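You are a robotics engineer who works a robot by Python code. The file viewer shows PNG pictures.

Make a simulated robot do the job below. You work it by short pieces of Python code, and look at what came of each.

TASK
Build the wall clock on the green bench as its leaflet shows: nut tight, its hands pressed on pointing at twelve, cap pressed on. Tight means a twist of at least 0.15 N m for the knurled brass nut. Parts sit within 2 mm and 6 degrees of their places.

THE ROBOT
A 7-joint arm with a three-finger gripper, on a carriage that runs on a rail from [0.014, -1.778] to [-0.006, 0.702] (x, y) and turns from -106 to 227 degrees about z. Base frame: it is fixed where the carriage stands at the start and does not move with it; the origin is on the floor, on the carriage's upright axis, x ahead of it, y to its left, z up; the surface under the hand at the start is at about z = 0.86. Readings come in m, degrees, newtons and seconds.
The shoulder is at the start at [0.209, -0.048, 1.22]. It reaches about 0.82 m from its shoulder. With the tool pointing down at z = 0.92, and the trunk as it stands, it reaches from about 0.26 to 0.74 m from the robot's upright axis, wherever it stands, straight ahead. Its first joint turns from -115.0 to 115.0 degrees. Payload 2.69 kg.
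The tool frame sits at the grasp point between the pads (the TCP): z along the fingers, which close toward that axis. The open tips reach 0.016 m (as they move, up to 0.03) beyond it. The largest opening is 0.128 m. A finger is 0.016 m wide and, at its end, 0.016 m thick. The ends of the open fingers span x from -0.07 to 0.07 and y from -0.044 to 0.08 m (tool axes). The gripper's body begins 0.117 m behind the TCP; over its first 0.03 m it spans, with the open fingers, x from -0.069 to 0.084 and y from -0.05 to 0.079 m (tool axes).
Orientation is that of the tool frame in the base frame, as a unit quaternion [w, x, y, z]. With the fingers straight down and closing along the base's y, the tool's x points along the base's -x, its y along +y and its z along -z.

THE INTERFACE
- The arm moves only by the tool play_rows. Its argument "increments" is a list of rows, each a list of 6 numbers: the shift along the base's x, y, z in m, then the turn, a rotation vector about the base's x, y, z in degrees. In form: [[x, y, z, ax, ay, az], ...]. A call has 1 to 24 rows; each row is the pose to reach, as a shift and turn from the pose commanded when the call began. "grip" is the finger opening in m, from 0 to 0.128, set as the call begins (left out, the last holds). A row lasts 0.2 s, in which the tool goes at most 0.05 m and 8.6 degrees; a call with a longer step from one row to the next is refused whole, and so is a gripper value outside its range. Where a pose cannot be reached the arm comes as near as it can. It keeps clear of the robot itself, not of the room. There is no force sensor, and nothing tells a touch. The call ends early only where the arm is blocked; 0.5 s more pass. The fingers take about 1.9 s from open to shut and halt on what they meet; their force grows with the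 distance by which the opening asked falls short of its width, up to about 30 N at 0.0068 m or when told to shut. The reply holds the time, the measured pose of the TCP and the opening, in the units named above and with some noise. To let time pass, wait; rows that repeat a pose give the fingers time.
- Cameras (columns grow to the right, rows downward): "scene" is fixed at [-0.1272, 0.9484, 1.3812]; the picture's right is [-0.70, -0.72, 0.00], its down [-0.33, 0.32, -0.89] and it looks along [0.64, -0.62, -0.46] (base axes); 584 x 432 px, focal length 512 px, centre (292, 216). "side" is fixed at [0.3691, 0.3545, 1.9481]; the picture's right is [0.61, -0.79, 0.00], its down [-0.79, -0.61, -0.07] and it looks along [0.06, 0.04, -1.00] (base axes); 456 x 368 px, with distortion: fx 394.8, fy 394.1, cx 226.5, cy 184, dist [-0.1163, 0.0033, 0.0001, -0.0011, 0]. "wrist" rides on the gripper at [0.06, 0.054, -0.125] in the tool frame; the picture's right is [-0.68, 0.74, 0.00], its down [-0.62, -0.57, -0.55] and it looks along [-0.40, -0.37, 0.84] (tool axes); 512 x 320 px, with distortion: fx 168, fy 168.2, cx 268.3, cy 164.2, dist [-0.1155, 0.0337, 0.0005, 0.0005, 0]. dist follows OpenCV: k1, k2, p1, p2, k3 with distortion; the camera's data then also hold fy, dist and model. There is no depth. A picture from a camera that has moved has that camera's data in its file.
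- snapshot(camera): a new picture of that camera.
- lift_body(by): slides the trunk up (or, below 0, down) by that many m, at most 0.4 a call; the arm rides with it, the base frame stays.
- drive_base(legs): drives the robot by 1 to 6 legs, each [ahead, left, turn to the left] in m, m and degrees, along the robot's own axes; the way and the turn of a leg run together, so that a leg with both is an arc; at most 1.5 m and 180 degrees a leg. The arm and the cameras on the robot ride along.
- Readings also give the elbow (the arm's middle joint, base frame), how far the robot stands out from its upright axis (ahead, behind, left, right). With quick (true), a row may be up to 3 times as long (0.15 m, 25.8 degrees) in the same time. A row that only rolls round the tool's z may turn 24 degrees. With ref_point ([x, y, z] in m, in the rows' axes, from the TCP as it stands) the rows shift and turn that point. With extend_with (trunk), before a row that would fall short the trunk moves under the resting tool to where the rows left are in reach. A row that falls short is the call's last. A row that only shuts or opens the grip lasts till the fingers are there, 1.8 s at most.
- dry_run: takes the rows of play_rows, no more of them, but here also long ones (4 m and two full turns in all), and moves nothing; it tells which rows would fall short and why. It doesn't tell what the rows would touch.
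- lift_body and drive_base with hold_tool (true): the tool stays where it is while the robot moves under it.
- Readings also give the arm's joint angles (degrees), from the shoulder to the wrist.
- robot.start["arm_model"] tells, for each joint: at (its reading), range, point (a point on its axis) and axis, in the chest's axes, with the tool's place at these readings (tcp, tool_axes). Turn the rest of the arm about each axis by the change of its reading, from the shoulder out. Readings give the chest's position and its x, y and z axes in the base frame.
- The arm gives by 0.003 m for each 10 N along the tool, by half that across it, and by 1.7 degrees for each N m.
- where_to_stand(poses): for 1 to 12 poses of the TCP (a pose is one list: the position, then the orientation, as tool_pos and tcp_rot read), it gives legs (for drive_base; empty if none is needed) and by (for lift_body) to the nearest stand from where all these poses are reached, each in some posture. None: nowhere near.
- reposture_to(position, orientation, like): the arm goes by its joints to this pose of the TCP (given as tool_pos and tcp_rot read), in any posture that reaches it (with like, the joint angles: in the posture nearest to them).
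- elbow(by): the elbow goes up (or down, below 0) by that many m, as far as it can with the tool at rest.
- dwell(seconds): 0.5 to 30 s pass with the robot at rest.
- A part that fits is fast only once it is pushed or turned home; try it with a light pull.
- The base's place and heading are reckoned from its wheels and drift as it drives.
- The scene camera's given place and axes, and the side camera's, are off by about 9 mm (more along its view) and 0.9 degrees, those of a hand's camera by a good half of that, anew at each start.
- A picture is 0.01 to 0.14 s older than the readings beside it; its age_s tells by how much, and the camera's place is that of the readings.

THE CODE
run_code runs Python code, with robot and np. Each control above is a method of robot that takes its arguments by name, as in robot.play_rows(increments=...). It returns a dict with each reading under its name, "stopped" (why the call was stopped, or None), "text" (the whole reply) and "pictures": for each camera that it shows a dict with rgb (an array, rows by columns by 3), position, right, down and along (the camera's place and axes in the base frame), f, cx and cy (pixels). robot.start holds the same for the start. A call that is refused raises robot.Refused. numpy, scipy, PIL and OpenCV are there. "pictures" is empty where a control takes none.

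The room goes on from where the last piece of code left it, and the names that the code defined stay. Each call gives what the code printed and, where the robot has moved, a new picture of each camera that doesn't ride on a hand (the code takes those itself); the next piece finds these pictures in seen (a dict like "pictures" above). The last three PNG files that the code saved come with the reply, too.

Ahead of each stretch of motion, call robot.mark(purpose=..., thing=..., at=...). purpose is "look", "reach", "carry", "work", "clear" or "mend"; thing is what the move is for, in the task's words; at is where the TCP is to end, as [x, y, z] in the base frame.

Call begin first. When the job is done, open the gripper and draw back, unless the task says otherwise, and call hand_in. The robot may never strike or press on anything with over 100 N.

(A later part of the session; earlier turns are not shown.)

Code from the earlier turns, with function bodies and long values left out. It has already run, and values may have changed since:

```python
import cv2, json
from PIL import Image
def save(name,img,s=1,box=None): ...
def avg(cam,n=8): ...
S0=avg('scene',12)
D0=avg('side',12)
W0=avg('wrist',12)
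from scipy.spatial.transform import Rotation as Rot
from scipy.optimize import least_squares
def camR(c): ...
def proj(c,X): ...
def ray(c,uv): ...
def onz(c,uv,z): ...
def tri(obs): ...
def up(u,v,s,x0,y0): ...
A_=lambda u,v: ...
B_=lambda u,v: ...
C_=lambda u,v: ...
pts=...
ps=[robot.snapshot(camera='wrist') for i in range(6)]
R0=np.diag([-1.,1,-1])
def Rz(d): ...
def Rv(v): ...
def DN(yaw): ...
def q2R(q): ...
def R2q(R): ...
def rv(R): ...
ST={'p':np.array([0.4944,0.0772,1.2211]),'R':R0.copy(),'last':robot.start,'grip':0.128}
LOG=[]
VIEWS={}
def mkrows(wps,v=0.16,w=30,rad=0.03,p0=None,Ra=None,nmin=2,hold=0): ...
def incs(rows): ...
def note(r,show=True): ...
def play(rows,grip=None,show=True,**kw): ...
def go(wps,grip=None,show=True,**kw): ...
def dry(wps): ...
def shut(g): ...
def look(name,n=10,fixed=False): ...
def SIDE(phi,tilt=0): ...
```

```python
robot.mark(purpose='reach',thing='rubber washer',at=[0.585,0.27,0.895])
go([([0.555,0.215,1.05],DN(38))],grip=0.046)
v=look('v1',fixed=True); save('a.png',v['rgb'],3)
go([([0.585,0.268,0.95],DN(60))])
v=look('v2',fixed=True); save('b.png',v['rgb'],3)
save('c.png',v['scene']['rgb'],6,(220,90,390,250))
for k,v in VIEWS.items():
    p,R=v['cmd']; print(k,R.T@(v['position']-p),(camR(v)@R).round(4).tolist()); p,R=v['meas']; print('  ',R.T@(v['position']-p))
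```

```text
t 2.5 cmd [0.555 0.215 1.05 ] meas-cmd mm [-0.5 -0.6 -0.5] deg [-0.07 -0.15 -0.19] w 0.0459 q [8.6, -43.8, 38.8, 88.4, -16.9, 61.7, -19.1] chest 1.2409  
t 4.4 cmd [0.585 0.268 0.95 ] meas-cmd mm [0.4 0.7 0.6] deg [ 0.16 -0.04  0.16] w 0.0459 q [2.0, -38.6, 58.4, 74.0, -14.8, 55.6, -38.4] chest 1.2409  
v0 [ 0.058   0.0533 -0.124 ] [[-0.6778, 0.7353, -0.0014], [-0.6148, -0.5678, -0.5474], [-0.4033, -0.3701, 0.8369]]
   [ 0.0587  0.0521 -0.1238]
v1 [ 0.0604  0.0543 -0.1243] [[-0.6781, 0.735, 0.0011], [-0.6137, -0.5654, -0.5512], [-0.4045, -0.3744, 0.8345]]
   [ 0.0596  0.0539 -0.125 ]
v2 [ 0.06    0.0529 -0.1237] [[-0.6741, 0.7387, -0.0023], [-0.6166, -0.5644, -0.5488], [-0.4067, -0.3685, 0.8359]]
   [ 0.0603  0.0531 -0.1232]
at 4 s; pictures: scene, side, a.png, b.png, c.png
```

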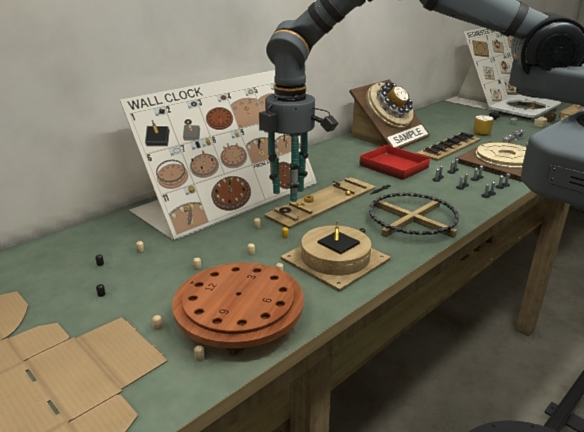

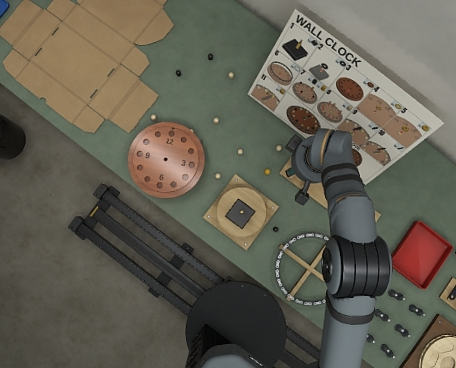

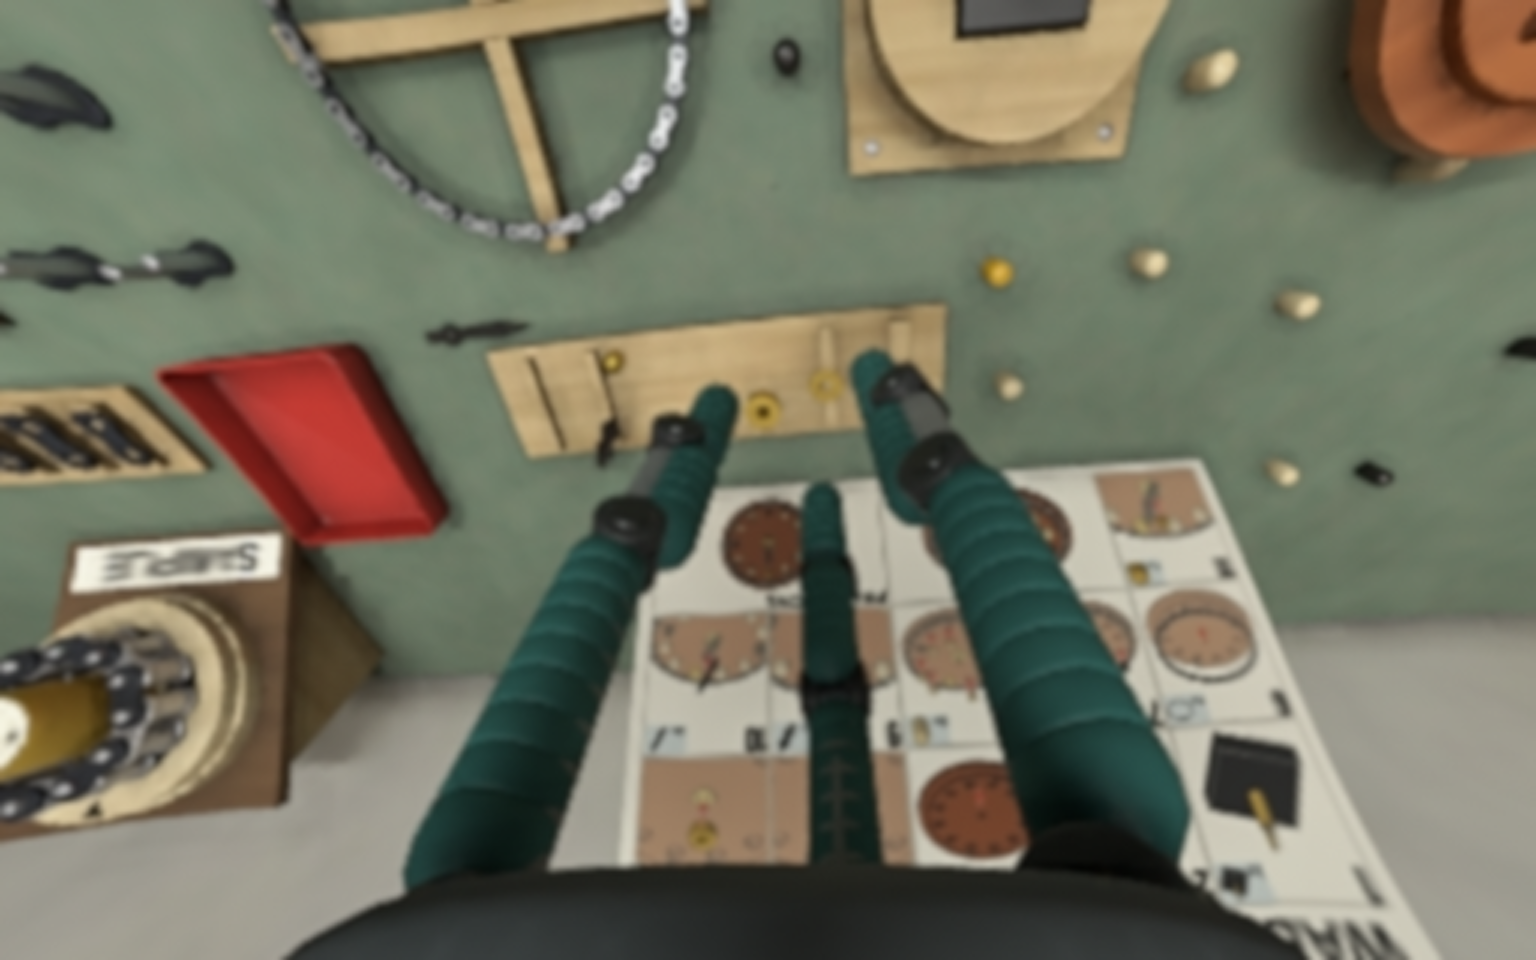

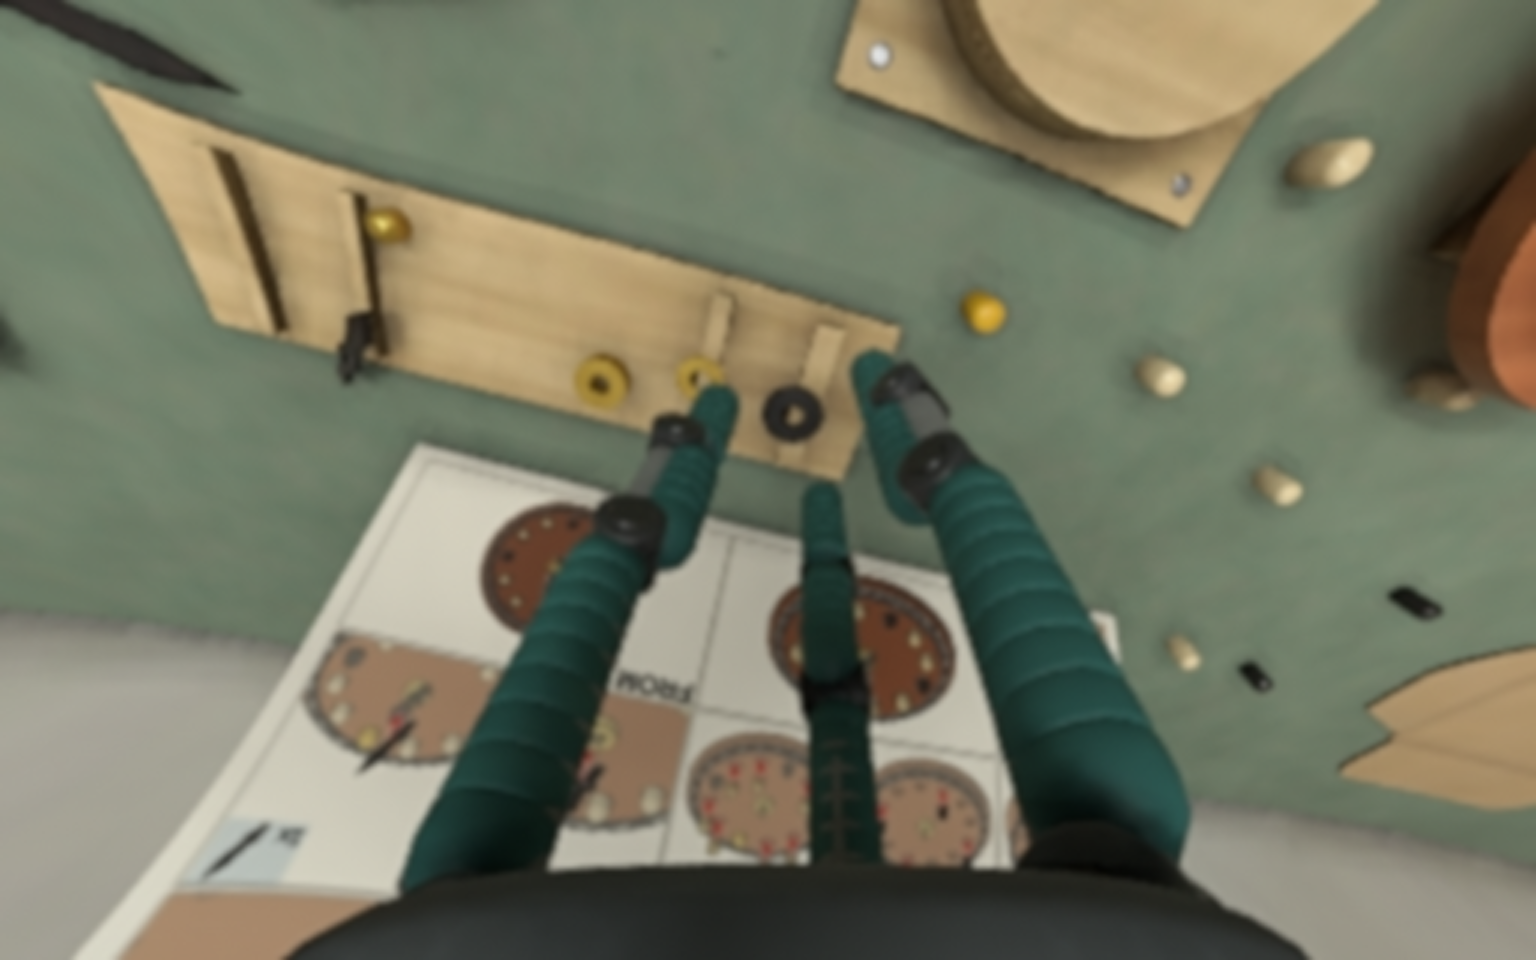

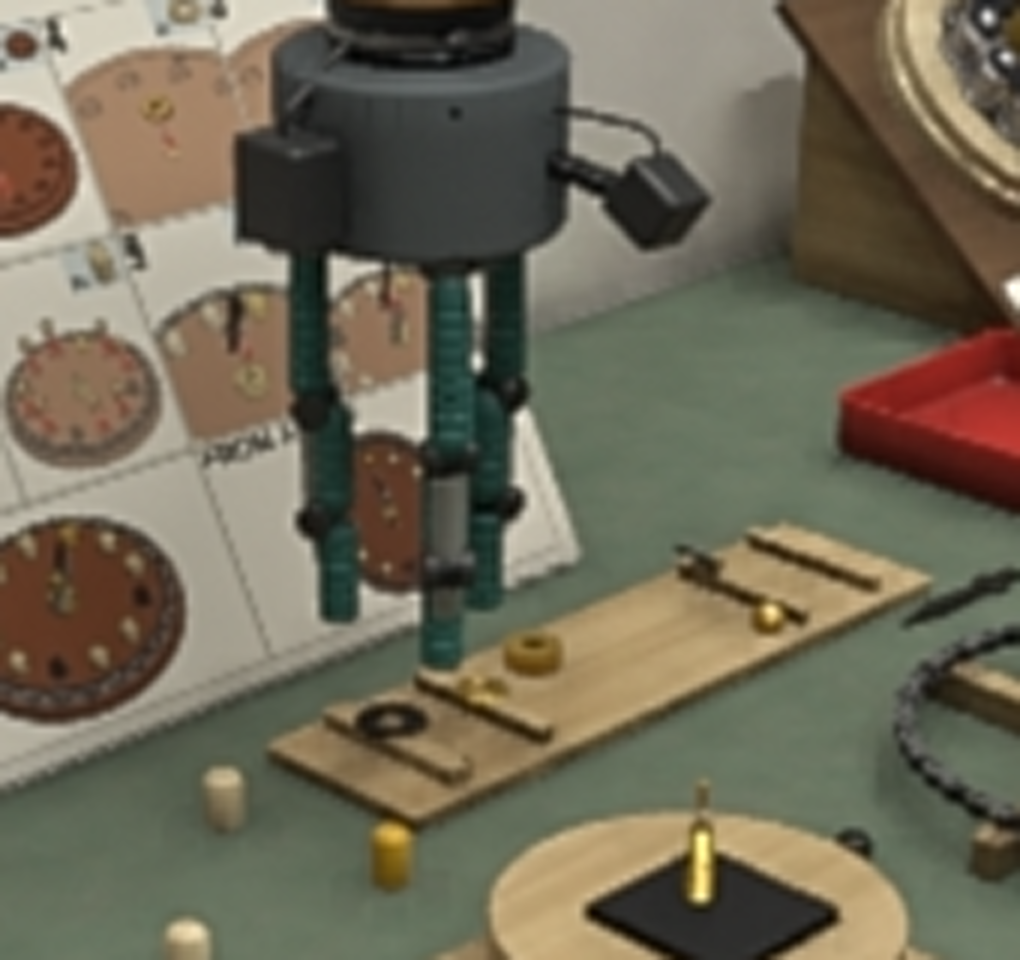

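```python
W_=lambda u,v:up(u,v,3,0,0)
HE_t=np.array([0.06,0.0538,-0.1245]); 
HE_R=Rot.from_matrix([ (camR(v)@v['cmd'][1]) for v in VIEWS.values()]).mean().as_matrix()  # rows: right,down,along in tool
CAL={'he':np.zeros(6),'scene':np.zeros(6),'side':np.zeros(6),'dv':{}}
def setcam(base,pos,Rm):
    c={k:base[k] for k in ('f','cx','cy','fy','dist') if k in base}; c['position']=pos; c['right'],c['down'],c['along']=Rm; return c
def toolpose(name,C=None):
    C=C or CAL; p,R=VIEWS[name]['cmd']; d=C['dv'].get(name)
    if d is not None: p=p+d[:3]*1e-3; R=Rv(d[3:])@R
    return p,R
def wcam(p,R,C=None):
    C=C or CAL; h=C['he']; return setcam(W0,p+R@(HE_t+h[:3]*1e-3),HE_R@Rv(h[3:]).T@R.T)
def cam(name,C=None):
    C=C or CAL
    if name in('scene','side'):
        b=S0 if name=='scene' else D0; h=C[name]; return setcam(b,b['position']+h[:3]*1e-3,camR(b)@Rv(h[3:]).T)
    if name=='tool': return wcam(np.zeros(3),np.eye(3),C)
    return wcam(*toolpose(name,C),C)
OBS=[]
def ob(v,k,uv,s=0.6): OBS.append((v,k,np.array(uv,float),s))
for k,(a,b) in pts.items():
    s=1.0 if k in('mintip','mintail','card','bw','nut','cap') or k[0] in 'wbg' else 0.5
    ob('scene',k,a,s); ob('side',k,b,s)
for k,u in dict(sB=(234,636),sC=(532,797),sD=(791,639),tr3=(752,217),tr4=(603,165),leaf2=(401,197)).items(): ob('scene',k,B_(*u))
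for k,u in dict(sB=(606,699),sC=(468,883),sD=(653,1022),sA=(790,838),pl4=(821,832),tr4=(1331,875),tr3=(1253,988),leaf2=(1254,724)).items(): ob('side',k,C_(*u))
for k,u in dict(sA=(871,148),sB=(1104,133),pl4=(851,175),pl1=(1123,156),tr2=(946,305),tr3=(487,352),tr4=(528,457),nut=(763,411),bw=(826,385),leaf=(1203,460),mv4=(957,38),mv1=(1087,26),mintip=(530,325),mintail=(427,335),gold=(997,272),w3=(1149,262),w2=(1298,304),w4=(1009,386),w1=(1281,472),blk1=(1373,473)).items(): ob('v1',k,W_(*u),1 if k[0] in 'wbgm' else .6)
for k,u in dict(sA=(879,55),sB=(1181,184),pl4=(836,82),pl1=(1189,226),tr2=(901,326),tr3=(93,82),tr4=(214,318),tr1=(842,479),rub=(792,413),nut=(600,382),bw=(699,378),leaf2=(418,444),mintip=(241,92),gold=(984,312),w3=(1161,376),w2=(1279,485),w1=(1184,653),blk1=(1256,676),blk2=(1415,602)).items(): ob('v2',k,W_(*u),1 if k[0] in 'wbgm' else .6)
for k,u in dict(sA=(948,90),pl4=(946,112),tr2=(1050,144),tr1=(1094,218),tr3=(791,371),tr4=(844,423),rub=(1047,218),bw=(1003,247),leaf2=(931,401),leaf=(1362,71),cross=(722,182),mintip=(804,342),mintail=(753,388),gold=(1071,93),w4=(1126,159)).items(): ob('v0',k,W_(*u),1 if k[0] in 'wbgm' else .6)
FA=[90,-30,210]
def tipT(i,w,z): a=np.radians(FA[i]); r=w/2+0.008; return np.array([r*np.cos(a),r*np.sin(a),z])
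TIPS=[('v0',0,up(191,521,9,345,0)),('v0',2,up(275,426,9,345,0)),('v0',1,up(721,497,9,345,0)),('v2',2,up(338,613,6,220,90)),('v2',0,up(442,659,6,220,90)),('v2',1,up(485,601,6,220,90))]
def ba0():
    keys=sorted({k for _,k,_,_ in OBS}); vs=[v for v in VIEWS if any(o[0]==v for o in OBS)]
    X0=np.array([tri([(cam(v),uv) for v,kk,uv,s in OBS if kk==k])[0] if sum(o[1]==k for o in OBS)>1 else [0.42,0.3,0.9] for k in keys])
    def unpack(x):
        C={'he':x[:6],'scene':x[6:12],'side':x[12:18],'dv':{v:x[20+6*i:26+6*i] for i,v in enumerate(vs)}}
        return C,x[18:20],dict(zip(keys,x[20+6*len(vs):].reshape(-1,3)*1e-3))
    def res(x):
        C,tz,X=unpack(x); cs={v:cam(v,C) for v in vs+['scene','side']}
        r=[C['he']/[3,3,3,.4,.4,.4],C['scene']/[8,8,8,.6,.6,.6],C['side']/[8,8,10,.6,.6,.6],(tz-[16,29])/[.7,2]]+[d/[.5,.5,.5,.1,.1,.1] for d in C['dv'].values()]
        for v,k,uv,s in OBS: r.append((proj(cs[v],X[k])[0]-uv)/s)
        for v,i,uv in TIPS:
            p,R=toolpose(v,C); r.append((proj(cs['scene'],p+R@tipT(i,VIEWS[v]['width'],tz[0 if v=='v0' else 1]*1e-3))[0]-uv)/.4)
        r.append((X['mv4'][2]-X['mv1'][2:])/.0003)
        return np.concatenate(r)
    x0=np.r_[np.zeros(18),16,29,np.zeros(6*len(vs)),X0.ravel()*1e3]
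    s=least_squares(res,x0,loss='soft_l1'); C,tz,X=unpack(s.x); print('cost',s.cost,len(s.fun),len(x0),'tz',tz)
    return C,X,s
CAL,X,s=ba0(); print(CAL)
for k in X: print(k,X[k],[(v,(proj(cam(v),X[k])[0]-uv).round(1).tolist()) for v,kk,uv,_ in OBS if kk==k])
print(s.fun[-13:])
```

```text
cost 20.6961744913676 311 158 tz [16.2544 28.6656]
{'he': array([-3.4633, -0.4102, -7.474 ,  0.0055,  0.0346,  0.0328]), 'scene': array([-18.8526,  11.5613,   9.827 ,  -0.0303,  -0.0773,   0.4765]), 'side': array([ 1.6949, -0.0484, -0.1839, -0.171 , -0.4123, -0.2409]), 'dv': {'v0': array([ 0.0885,  0.1157, -0.0705,  0.0301, -0.022 ,  0.0056]), 'v1': array([ 0.0442, -0.156 , -0.1591, -0.065 ,  0.0067,  0.0106]), 'v2': array([-0.1115,  0.0107,  0.2152,  0.0238,  0.0065, -0.0314])}}
blk1 [0.6986 0.6564 0.87  ] [('scene', [0.2, 0.4]), ('side', [0.1, 0.0]), ('v1', [-0.1, 0.3]), ('v2', [0.2, 0.2])]
blk2 [0.6055 0.6985 0.8698] [('scene', [0.1, 0.2]), ('side', [0.2, 0.1]), ('v2', [0.1, 0.3])]
bw [0.596  0.2251 0.8768] [('scene', [0.6, 0.1]), ('side', [0.3, 0.0]), ('v1', [-0.1, 0.1]), ('v2', [0.3, -0.1]), ('v0', [0.6, 0.2])]
cap [0.5685 0.0923 0.8738] [('scene', [0.1, 0.0]), ('side', [-0.0, -0.1])]
card [0.385  0.7035 0.8635] [('scene', [-0.1, -0.0]), ('side', [0.0, 0.2])]
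cross [0.3941 0.077  0.8774] [('scene', [-0.2, -0.1]), ('side', [-0.5, 0.4]), ('v0', [0.1, 0.5])]
dialc [0.3897 0.5656 0.9101] [('scene', [0.1, 0.0]), ('side', [-0.0, -0.1])]
gold [0.5343 0.3307 0.871 ] [('scene', [-0.1, -0.0]), ('side', [0.0, -0.1]), ('v1', [0.2, -0.0]), ('v2', [-0.0, -0.3]), ('v0', [0.3, 0.4])]
h12 [0.4539 0.596  0.91  ] [('scene', [0.0, 0.0]), ('side', [-0.0, -0.0])]
h3 [0.4208 0.5013 0.9099] [('scene', [-0.1, -0.0]), ('side', [0.0, 0.1])]
h6 [0.3255 0.535  0.9098] [('scene', [-0.1, -0.0]), ('side', [0.0, 0.2])]
h9 [0.3586 0.6296 0.9102] [('scene', [0.0, 0.0]), ('side', [-0.0, -0.1])]
leaf [0.6769 0.5084 0.8659] [('scene', [-0.0, -0.3]), ('side', [-0.5, -0.2]), ('v1', [-0.8, -0.3]), ('v0', [0.0, -0.0])]
leaf2 [0.6766 0.0884 0.8647] [('scene', [-0.2, -0.3]), ('side', [0.3, -0.1]), ('v2', [0.1, -0.2]), ('v0', [-0.2, -0.2])]
mintail [ 0.541  -0.039   0.8608] [('scene', [-0.8, 0.2]), ('side', [0.1, 0.2]), ('v1', [-0.3, 0.3]), ('v0', [-0.3, -0.6])]
mintip [0.5437 0.0349 0.8569] [('scene', [0.4, 0.8]), ('side', [0.3, 0.0]), ('v1', [0.2, 0.0]), ('v2', [-0.4, 0.3]), ('v0', [0.9, -1.1])]
mv1 [0.4255 0.349  0.9023] [('scene', [-0.3, -0.1]), ('side', [-0.1, 0.1]), ('v1', [-0.6, -0.3])]
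mv2 [0.3674 0.3486 0.9048] [('scene', [0.0, 0.0]), ('side', [-0.0, -0.0])]
mv3 [0.3676 0.2929 0.9038] [('scene', [0.1, 0.0]), ('side', [-0.0, -0.2])]
mv4 [0.4268 0.2928 0.9023] [('v1', [-0.0, 0.0])]
nut [0.6107 0.1831 0.8762] [('scene', [0.1, 0.1]), ('side', [0.0, 0.1]), ('v1', [0.0, -0.0]), ('v2', [-0.0, 0.0])]
pl1 [0.4759 0.3965 0.8676] [('scene', [-0.2, -0.1]), ('side', [-0.1, -0.0]), ('v1', [-0.1, -0.2]), ('v2', [-0.1, -0.1])]
pl2 [0.3274 0.3942 0.8661] [('scene', [-0.1, -0.0]), ('side', [0.0, 0.1])]
pl3 [0.3285 0.2455 0.8668] [('scene', [0.1, -0.0]), ('side', [0.0, -0.1])]
pl4 [0.4785 0.2469 0.8677] [('side', [0.1, -0.0]), ('v1', [0.2, 0.0]), ('v2', [0.0, -0.0]), ('v0', [-0.1, 0.2])]
rub [0.6005 0.2678 0.8761] [('scene', [0.3, 0.2]), ('side', [0.2, 0.1]), ('v2', [0.2, 0.1]), ('v0', [0.4, 0.1])]
sA [0.4662 0.2583 0.8651] [('side', [0.2, -0.2]), ('v1', [0.2, 0.1]), ('v2', [-0.2, -0.0]), ('v0', [-0.2, -0.5])]
sB [0.4649 0.3841 0.8673] [('scene', [0.4, 0.2]), ('side', [0.4, 0.1]), ('v1', [0.2, -0.0]), ('v2', [0.1, 0.2])]
sC [0.3386 0.3835 0.8686] [('scene', [0.1, 0.0]), ('side', [-0.0, -0.2])]
sD [0.3402 0.2574 0.8681] [('scene', [0.1, 0.0]), ('side', [0.0, -0.2])]
shaft [0.4018 0.3221 0.9462] [('scene', [0.1, 0.0]), ('side', [-0.0, -0.1])]
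tr1 [0.6311 0.3027 0.8667] [('scene', [-0.3, -0.2]), ('side', [-0.1, 0.0]), ('v2', [0.1, -0.3]), ('v0', [-0.1, 0.2])]
tr2 [0.5531 0.3018 0.8666] [('scene', [0.3, 0.2]), ('side', [0.0, 0.3]), ('v1', [-0.1, 0.0]), ('v2', [0.0, 1.0]), ('v0', [-0.0, -0.6])]
tr3 [0.5567 0.0026 0.8657] [('scene', [-0.3, 0.4]), ('side', [-0.2, -0.1]), ('v1', [-0.1, 0.6]), ('v2', [0.1, -0.3]), ('v0', [0.2, 0.4])]
tr4 [0.6343 0.0044 0.8673] [('scene', [0.4, -0.1]), ('side', [-0.1, -0.1]), ('v1', [0.2, -0.3]), ('v2', [-0.0, 0.2]), ('v0', [-0.3, 0.1])]
w1 [0.6905 0.5765 0.8708] [('scene', [-0.1, 0.0]), ('side', [0.1, 0.1]), ('v1', [-0.1, 0.1]), ('v2', [0.1, 0.0])]
w2 [0.5613 0.5297 0.8712] [('scene', [-0.1, 0.0]), ('side', [-0.1, 0.1]), ('v1', [-0.2, -0.1]), ('v2', [0.1, 0.2])]
w3 [0.5325 0.4235 0.8708] [('scene', [-0.1, 0.0]), ('side', [0.2, -0.0]), ('v1', [-0.1, 0.1]), ('v2', [0.2, -0.2])]
w4 [0.6062 0.3456 0.8708] [('scene', [-0.0, -0.0]), ('side', [0.1, -0.2]), ('v1', [-0.3, -0.4]), ('v0', [0.4, 0.0])]
w5 [0.4615 0.6732 0.8721] [('scene', [-0.1, -0.0]), ('side', [0.1, 0.2])]
[ 0.1782 -0.1252 -0.2928  0.162   0.3162 -0.3992  0.603   0.3116 -0.2047  0.379  -1.1585 -0.7497  0.    ]
at 4 s; pictures: none, as the robot has not moved
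```

```python
def circ(c,r,n=72,R=None,a0=0,a1=360):
    a=np.radians(np.linspace(a0,a1,n,endpoint=(a1-a0)<360)); q=np.stack([r*np.cos(a),r*np.sin(a),0*a],1)
    return np.asarray(c)+(q if R is None else q@R.T)
def overlay(name,img,curves,s,box,gain=1.0,gamma=1.0):
    x0,y0,x1,y1=[int(b) for b in box]; x0=max(x0,0);y0=max(y0,0)
    im=img[y0:y1,x0:x1].astype(np.float32); im=np.clip(255*(im*gain/255)**gamma,0,255).astype(np.uint8)
    im=np.ascontiguousarray(cv2.resize(im,None,fx=s,fy=s,interpolation=cv2.INTER_CUBIC))
    cols=[(255,0,0),(255,255,0),(0,255,255),(255,0,255),(255,255,255),(0,0,255)]
    for i,uv in enumerate(curves):
        q=(np.atleast_2d(uv)-[x0,y0]+.5)*s-.5
        for p in q:
            if np.all(np.abs(p)<1e4): cv2.circle(im,(int(round(p[0]*4)),int(round(p[1]*4))),4 if len(q)>3 else 10,cols[i%6],-1,cv2.LINE_AA,2)
    if name: Image.fromarray(im).save(name)
    return im
def fingers(w,tz,dz=(0,0.015,0.03)):
    return [np.vstack([circ(tipT(i,w,tz-d),0.008,40) for d in dz]) for i in range(3)]
ct=cam('tool')
overlay('a.png',VIEWS['v2']['rgb'],[proj(ct,f) for f in fingers(0.046,0.0287)],10,(205,100,335,200),gamma=.7)
overlay('b.png',VIEWS['v0']['rgb'],[proj(ct,f) for f in fingers(0.128,0.016)],6,(160,75,370,240),gamma=.7)
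p,R=toolpose('v2')
overlay('c.png',VIEWS['v2']['scene']['rgb'],[proj(cam('scene'),p+f@R.T) for f in fingers(0.046,0.0287,(0,0.03))],16,(262,165,322,225),gamma=.7)
```

```text
at 4 s; pictures: a.png, b.png, c.png
```

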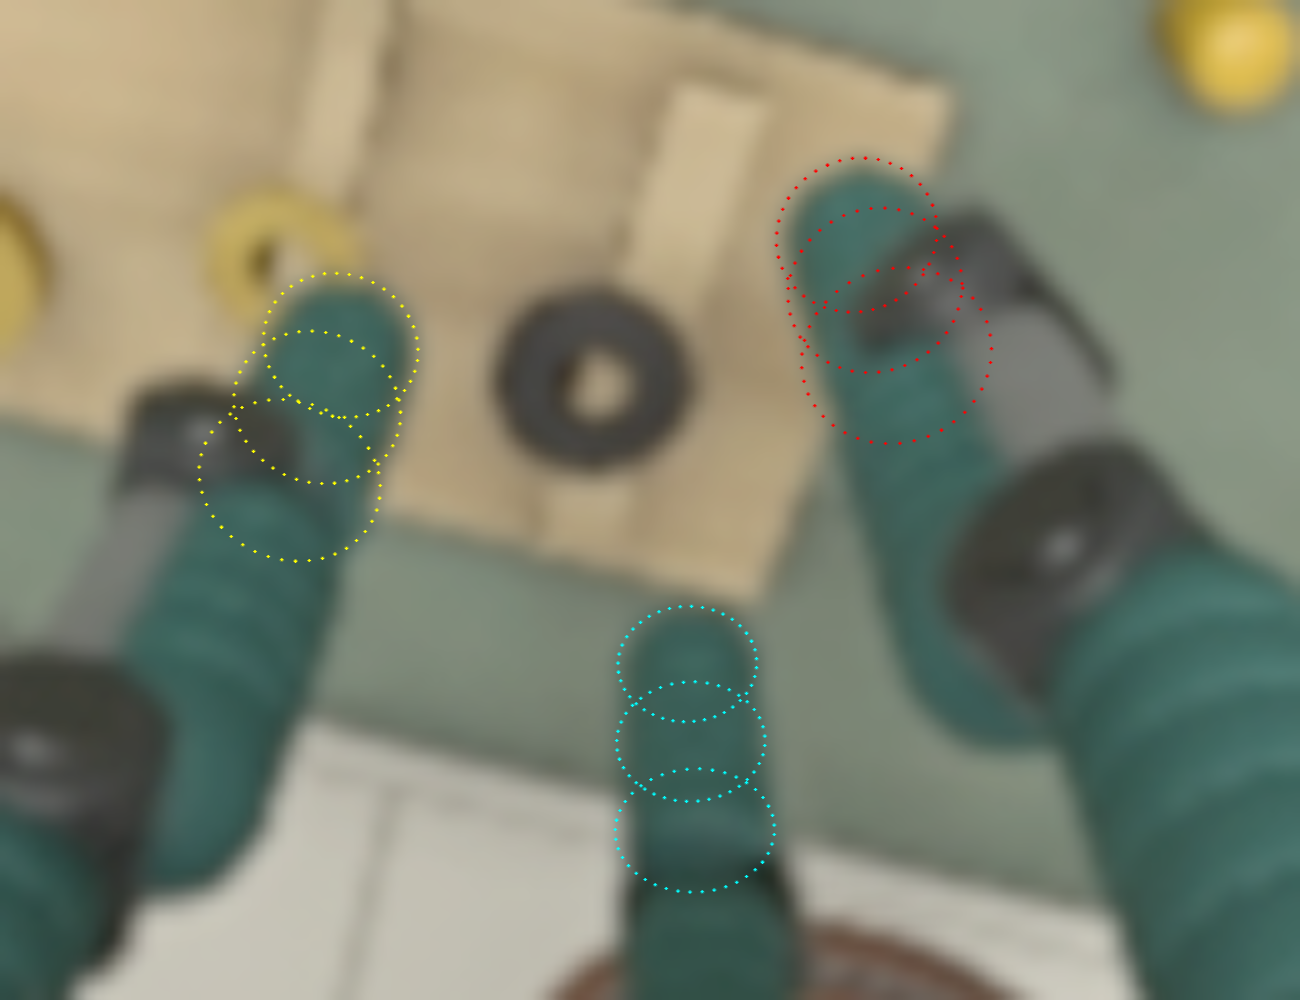

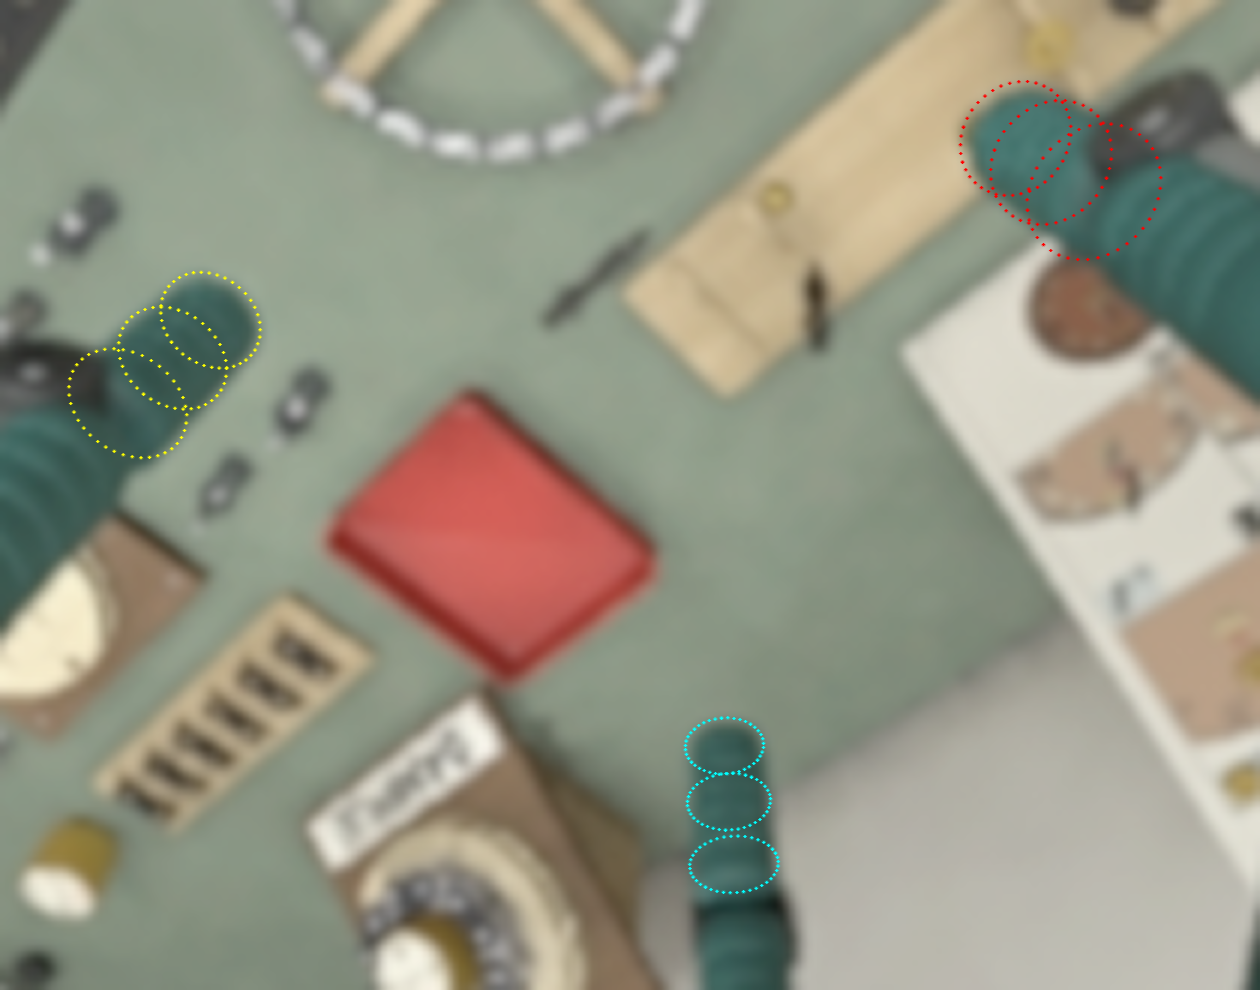

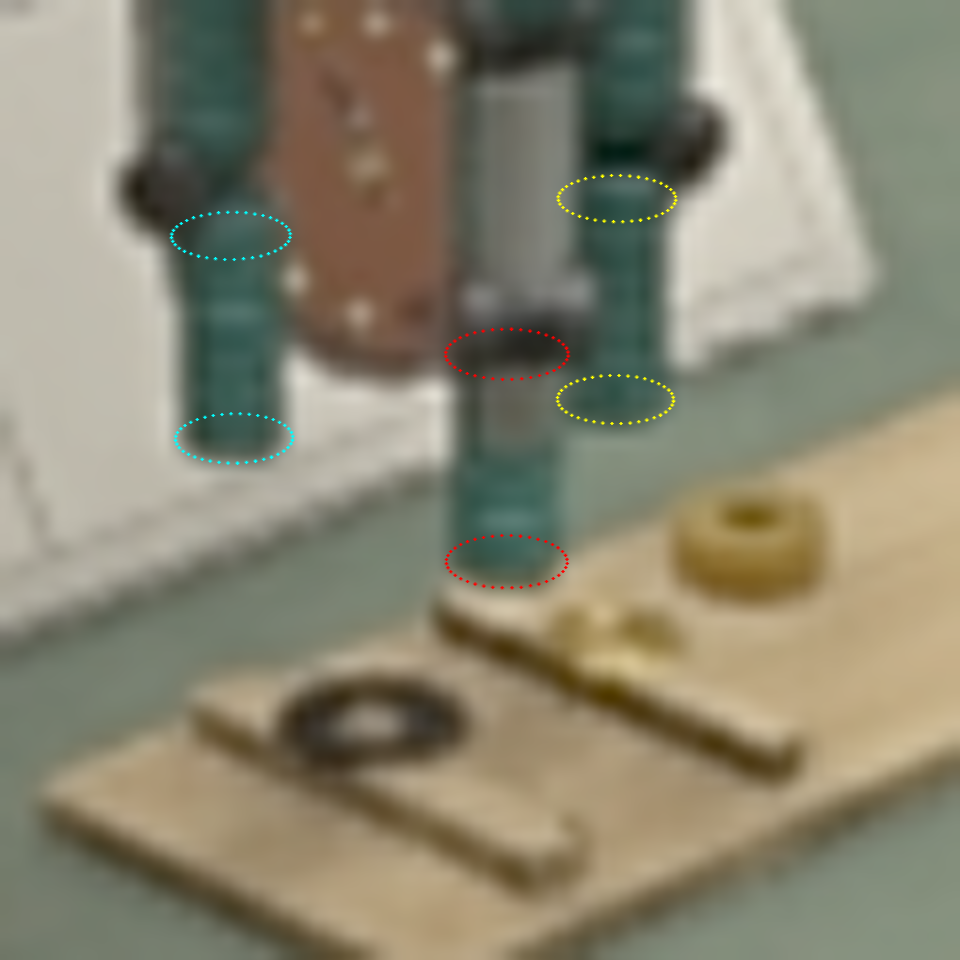

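```python
from scipy import ndimage as ndi
def avg(cam,n=8):
    ims=[];ps=[]
    for i in range(n):
        p=robot.snapshot(camera=cam)['pictures'][cam]; ims.append(p['rgb'].astype(np.float32)); ps.append(np.r_[p['position'],camR(p).ravel()])
    p=dict(p); k=1 if n>4 else 0; p['fl']=np.mean(ims[k:],0); p['rgb']=np.clip(p['fl']+.5,0,255).astype(np.uint8); p['poses']=np.array(ps)
    return p
v=look('v2',24,fixed=True)
print(np.unique(v['poses'][:,:3],axis=0))
im=v['fl']
for row in (228,232,236):
    print(im[row,160:176,0].round(0))
print(im[140,250:280,0].round(0))
print(v['scene']['fl'][188,268:284,0].round(0))
```

```text
[[0.5092 0.2425 1.0737]]
[145. 145. 143. 135. 117.  89.  60.  42.  36.  34.  34.  33.  32.  32.  31.  31.]
[144. 133. 109.  79.  55.  43.  40.  39.  39.  37.  35.  34.  33.  33.  34.  35.]
[112.  81.  52.  35.  31.  30.  30.  29.  29.  29.  28.  28.  27.  27.  25.  25.]
[145. 144. 137. 119.  88.  58.  43.  40.  40.  39.  38.  48.  75. 101. 115. 112.  96.  72.  51.  40.  37.  37.  44.  66.  94. 117. 130. 136. 137. 138.]
[171. 171. 173. 177. 164.  73.  25.  30.  31.  32.  32.  90. 190. 185. 136. 105.]
at 4 s; pictures: none, as the robot has not moved
```

```python
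PAR={}; PRI={}; BLK={}
def par(k,v,s=None): 
    PAR[k]=np.array(v,float).ravel()
    if s is not None: PRI[k]=(PAR[k].copy(),np.broadcast_to(np.array(s,float),PAR[k].shape).copy())
par('he',np.zeros(6),[3,3,4,.4,.4,.4]); par('scene',np.zeros(6),[12,12,12,.6,.6,.6]); par('side',np.zeros(6),[8,8,12,.6,.6,.6])
PAR['he']=CAL['he'].copy();PAR['scene']=CAL['scene'].copy();PAR['side']=CAL['side'].copy()
def addview(v,base=None):
    if 'dv_'+v not in PAR: par('dv_'+v,np.zeros(6),[.4,.4,.4,.1,.1,.1])
    VIEWS[v]['bs']=base
for v in VIEWS: addview(v)
def toolpose(v):
    p,R=VIEWS[v]['cmd']; d=PAR['dv_'+v]; p=p+d[:3]*1e-3; R=Rv(d[3:])@R
    b=VIEWS[v].get('bs')
    if b: p,R=b2w(p,R,b)
    return p,R
def b2w(p,R,b):
    d=PAR[b]; o=BO[b]; Q=Rv(d[3:]); return o+Q@(p-o)+d[:3]*1e-3,Q@R
BO={}
def wcam(p,R): h=PAR['he']; return setcam(W0,p+R@(HE_t+h[:3]*1e-3),HE_R@Rv(h[3:]).T@R.T)
def cam(v):
    v=v.split('@')[0]
    if v in('scene','side'):
        b=S0 if v=='scene' else D0; h=PAR[v]; return setcam(b,b['position']+h[:3]*1e-3,camR(b)@Rv(h[3:]).T)
    if v=='tool': return wcam(np.zeros(3),np.eye(3))
    return wcam(*toolpose(v))
def camdeps(v):
    v=v.split('@')[0]
    if v in('scene','side'): return [v]
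    if v=='tool': return ['he']
    return ['he','dv_'+v]+([VIEWS[v]['bs']] if VIEWS[v].get('bs') else [])
def img(v):
    if '@' in v:
        a,b=v.split('@'); p=VIEWS[b] if a=='tool' else VIEWS[b][a]
    else: p=VIEWS['v0'][v] if v in('scene','side') else VIEWS[v]
    return p['fl'] if 'fl' in p else p['rgb'].astype(np.float32)
def solve(free=None,its=6,show=True,blocks=None):
    B={k:b for k,b in BLK.items() if blocks is None or blocks(k)}
    used={d for deps,f in B.values() for d in deps}
    keys=[k for k in PAR if k in used and (free is None or k in free)]
    off=dict(zip(keys,np.r_[0,np.cumsum([len(PAR[k]) for k in keys])])); n=sum(len(PAR[k]) for k in keys)
    for it in range(its):
        H=np.eye(n)*1e-4;g=np.zeros(n);cost=0;m=0
        for k in keys:
            if k in PRI:
                mu,s=PRI[k]; i=off[k]+np.arange(len(s)); H[i,i]+=1/s**2; g[i]+=(PAR[k]-mu)/s**2
        for name,(deps,f) in B.items():
            ds=[d for d in dict.fromkeys(deps) if d in off]
            if not ds: continue
            r=f(); J=[];idx=[]
            for d in ds:
                for j in range(len(PAR[d])):
                    o=PAR[d][j];PAR[d][j]=o+1e-3;J.append((f()-r)/1e-3);PAR[d][j]=o;idx.append(off[d]+j)
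            J=np.array(J).T; w=1/(1+(r/(3 if it==0 else 1.2))**2); H[np.ix_(idx,idx)]+=J.T@(J*w[:,None]); g[idx]+=J.T@(w*r); cost+=np.sum(w*r*r); m+=len(r)
        dx=-np.linalg.solve(H,g)
        for k in keys: PAR[k]+=dx[off[k]:off[k]+len(PAR[k])]
        if np.abs(dx).max()<0.01: break
    sd=np.sqrt(np.diag(np.linalg.inv(H)))
    for k in keys: SD[k]=sd[off[k]:off[k]+len(PAR[k])]
    if show: print('cost',round(cost,1),'n',m,'it',it)
SD={}
def show(*ks):
    for k in ks: print(k,PAR[k].round(2),'+-',SD.get(k,np.zeros(0)).round(2))
# curves: name -> (deps, f(t)->3D m), t in 0..1
CUR={}
def defcirc(name,deps,g):
    def f(t):
        c=g(); a=2*np.pi*np.asarray(t); q=np.stack([c[3]*np.cos(a),c[3]*np.sin(a),0*a],1)
        if len(c)>4: q=q@c[4].T
        return (np.array(c[:3])+q)*1e-3
    CUR[name]=(deps,f)
def defline(name,deps,g):
    def f(t): a,b=g(); a=np.array(a);b=np.array(b); return (a+np.asarray(t)[:,None]*(b-a))*1e-3
    CUR[name]=(deps,f)
def samp(im,q): return np.stack([ndi.map_coordinates(im[...,k],[q[...,1],q[...,0]],order=3,mode='nearest') for k in range(3)],-1)
def fmask(v):
    im=img(v); r,g,b=im[...,0],im[...,1],im[...,2]
    m=((g>r*1.4)&(b>r*1.25)&(g>20))
    m=ndi.binary_opening(m,iterations=1)
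    if v.split('@')[0] not in('scene','side'): m[283:]=True
    return ndi.binary_dilation(m,iterations=4 if v.split('@')[0] not in('scene','side') else 2)
EDG={}
def edge(v,name,t0=0,t1=1,step=1.5,S=2.0,thr=5,sig=0.35,mask=True,col=None,face=0,excl=(),tag=''):
    deps,f=CUR[name]; c=cam(v); im=img(v); key=('e',v,name+tag); BLK.pop(key,None); EDG.pop(key,None)
    t=np.linspace(t0,t1,400); X=f(t); uv=proj(c,X); q=(X-c['position'])@camR(c).T
    ok=(q[:,2]>0.02)&(np.hypot(q[:,0],q[:,1])<2.3*q[:,2])
    L=np.r_[0,np.cumsum(np.minimum(np.linalg.norm(np.diff(uv,axis=0),axis=1),10))]
    if L[-1]<step*2: return 0
    t=np.interp(np.arange(step/2,L[-1],step),L,t); ok=np.interp(t,np.linspace(t0,t1,400),ok*1.)>.99
    X=f(t);uv=proj(c,X); tg=proj(c,f(t+1e-4))-uv; tg/=np.linalg.norm(tg,axis=1,keepdims=True); nr=np.stack([-tg[:,1],tg[:,0]],1)
    h,w=im.shape[:2]; ok&=(uv[:,0]>5)&(uv[:,0]<w-6)&(uv[:,1]>5)&(uv[:,1]<h-6)
    if face:  # circle halves: +1 far half, -1 near half as seen from the camera
        cen=f(np.array([0,.5])).mean(0); d=cen-c['position']; o=(X-cen)[:,:2]@d[:2]/np.linalg.norm(d[:2])/np.linalg.norm(X-cen,axis=1)
        ok&=o*np.sign(face)>(1-abs(face))
    for x0,y0,x1,y1 in excl: ok&=~((uv[:,0]>x0)&(uv[:,0]<x1)&(uv[:,1]>y0)&(uv[:,1]<y1))
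    t,uv,nr=t[ok],uv[ok],nr[ok]
    if mask and len(t):
        m=fmask(v); ok=~m[uv[:,1].round().astype(int),uv[:,0].round().astype(int)]; t,uv,nr=t[ok],uv[ok],nr[ok]
    if len(t)<2: return 0
    s=np.arange(-S-.5,S+.51,.125); pr=samp(im,uv[:,None]+s[None,:,None]*nr[:,None])
    d=pr[:,8:]-pr[:,:-8]; s=s[4:-4]
    G=np.linalg.norm(d,axis=2) if col is None else d@(np.array(col,float)/np.linalg.norm(col))
    i=G.argmax(1); ok=(i>0)&(i<len(s)-1)&(G.max(1)>thr)
    if ok.sum()<2: return 0
    t,o,nr=t[ok],uv[ok]+s[i[ok]][:,None]*nr[ok],nr[ok]
    sg=sig*np.sqrt(1+len(t)/25)
    BLK[key]=(camdeps(v)+deps,lambda: ((proj(cam(v),f(t))-o)*nr).sum(1)/sg); EDG[key]=(o,sg); return len(t)
def point(v,name,deps,g,uv,sig=.6):
    uv=np.array(uv,float); BLK[('p',v,name)]=(camdeps(v)+deps,lambda:(proj(cam(v),np.array(g())*1e-3)[0]-uv)/sig)
def report(sel=lambda k:True):
    for k,(d,f) in BLK.items():
        if sel(k) and k in EDG: r=f()*EDG[k][1]; print(k[1],k[2],len(r),'med %.2f mad %.2f'%(np.median(r),np.median(np.abs(r-np.median(r)))),end=' | ')
    print()
def drawedges(name,v,s,box,curves=(),gamma=.8):
    c=cam(v); im=img(v); E=[o for k,(o,sg) in EDG.items() if k[1]==v]
    return overlay(name,im,[np.vstack(E) if E else np.zeros((4,2))]+([np.vstack([proj(c,CUR[n][1](np.linspace(0,1,60))) for n in curves])] if curves else []),s,box,gamma=gamma)
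def roi(v,X,r): u=proj(cam(v),X)[0]; return (u[0]-r,u[1]-r*.75,u[0]+r,u[1]+r*.75)
# old point observations
for k in X:
    if sum(o[1]==k for o in OBS)>1: par('P'+k,X[k]*1e3)
for v,k,uv,s in OBS:
    if 'P'+k in PAR: point(v,k,['P'+k],(lambda k:lambda:PAR['P'+k])(k),uv,s*1.2)
par('tzo',[16],.7); par('tz46',[29],2)
for v,i,uv in TIPS:
    zk='tzo' if v=='v0' else 'tz46'
    point('scene@'+v,'tip%d'%i,['dv_'+v,zk],(lambda v,i,zk:lambda:1e3*(toolpose(v)[0]+toolpose(v)[1]@tipT(i,VIEWS[v]['width'],PAR[zk][0]*1e-3)))(v,i,zk),uv,.4)
def rect(name,key):
    # key: cx,cy,z,hx,hy,yaw
    def cor(i):
        cx,cy,z,hx,hy,a=PAR[key]; sx,sy=[(1,1),(-1,1),(-1,-1),(1,-1)][i%4]; return np.array([cx,cy,z])+Rz(a)@[sx*hx,sy*hy,0]
    for i in range(4): defline(name+str(i),[key],(lambda i:lambda:(cor(i),cor(i+1)))(i))
    return cor   # edges: 0:+y 1:-x 2:-y 3:+x
par('plate',[402.6,320.8,867.5,74.5,74.5,.6]); pl=rect('plate','plate')
par('tray',[593.8,152.9,866.7,39,149.5,.6]); tr=rect('tray','tray')
par('mov',[396.8,321,903.5,29,28,.6]); mv=rect('mov','mov')
par('cyl',[402.3,321,901,65]); defcirc('cyl',['cyl'],lambda:PAR['cyl'])
par('dial',[389.7,565.6,910,84,25]); defcirc('dface',['dial'],lambda:PAR['dial'][:4])
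par('drim',[904,100]); defcirc('drim',['dial','drim'],lambda:(*PAR['dial'][:2],*PAR['drim']))
par('rub',[600.5,267.8,875.5,13]); defcirc('rub',['rub'],lambda:PAR['rub'])
par('rib1',[591,270,873.5,36,5.5,.6]); rb1=rect('rib1','rib1')
par('rib2',[591,228,873.5,36,4,.6]); rb2=rect('rib2','rib2')
allc=[n+str(i) for n in('plate','tray','mov','rib1','rib2') for i in range(4)]+['cyl','dface','drim','rub']
drawedges('a.png','scene',6,(160,180,400,360),allc); drawedges('b.png','v2',5,(190,0,512,190),allc); drawedges('c.png','side',6,(120,110,350,260),allc)
```

```text
at 4 s; pictures: a.png, b.png, c.png
```

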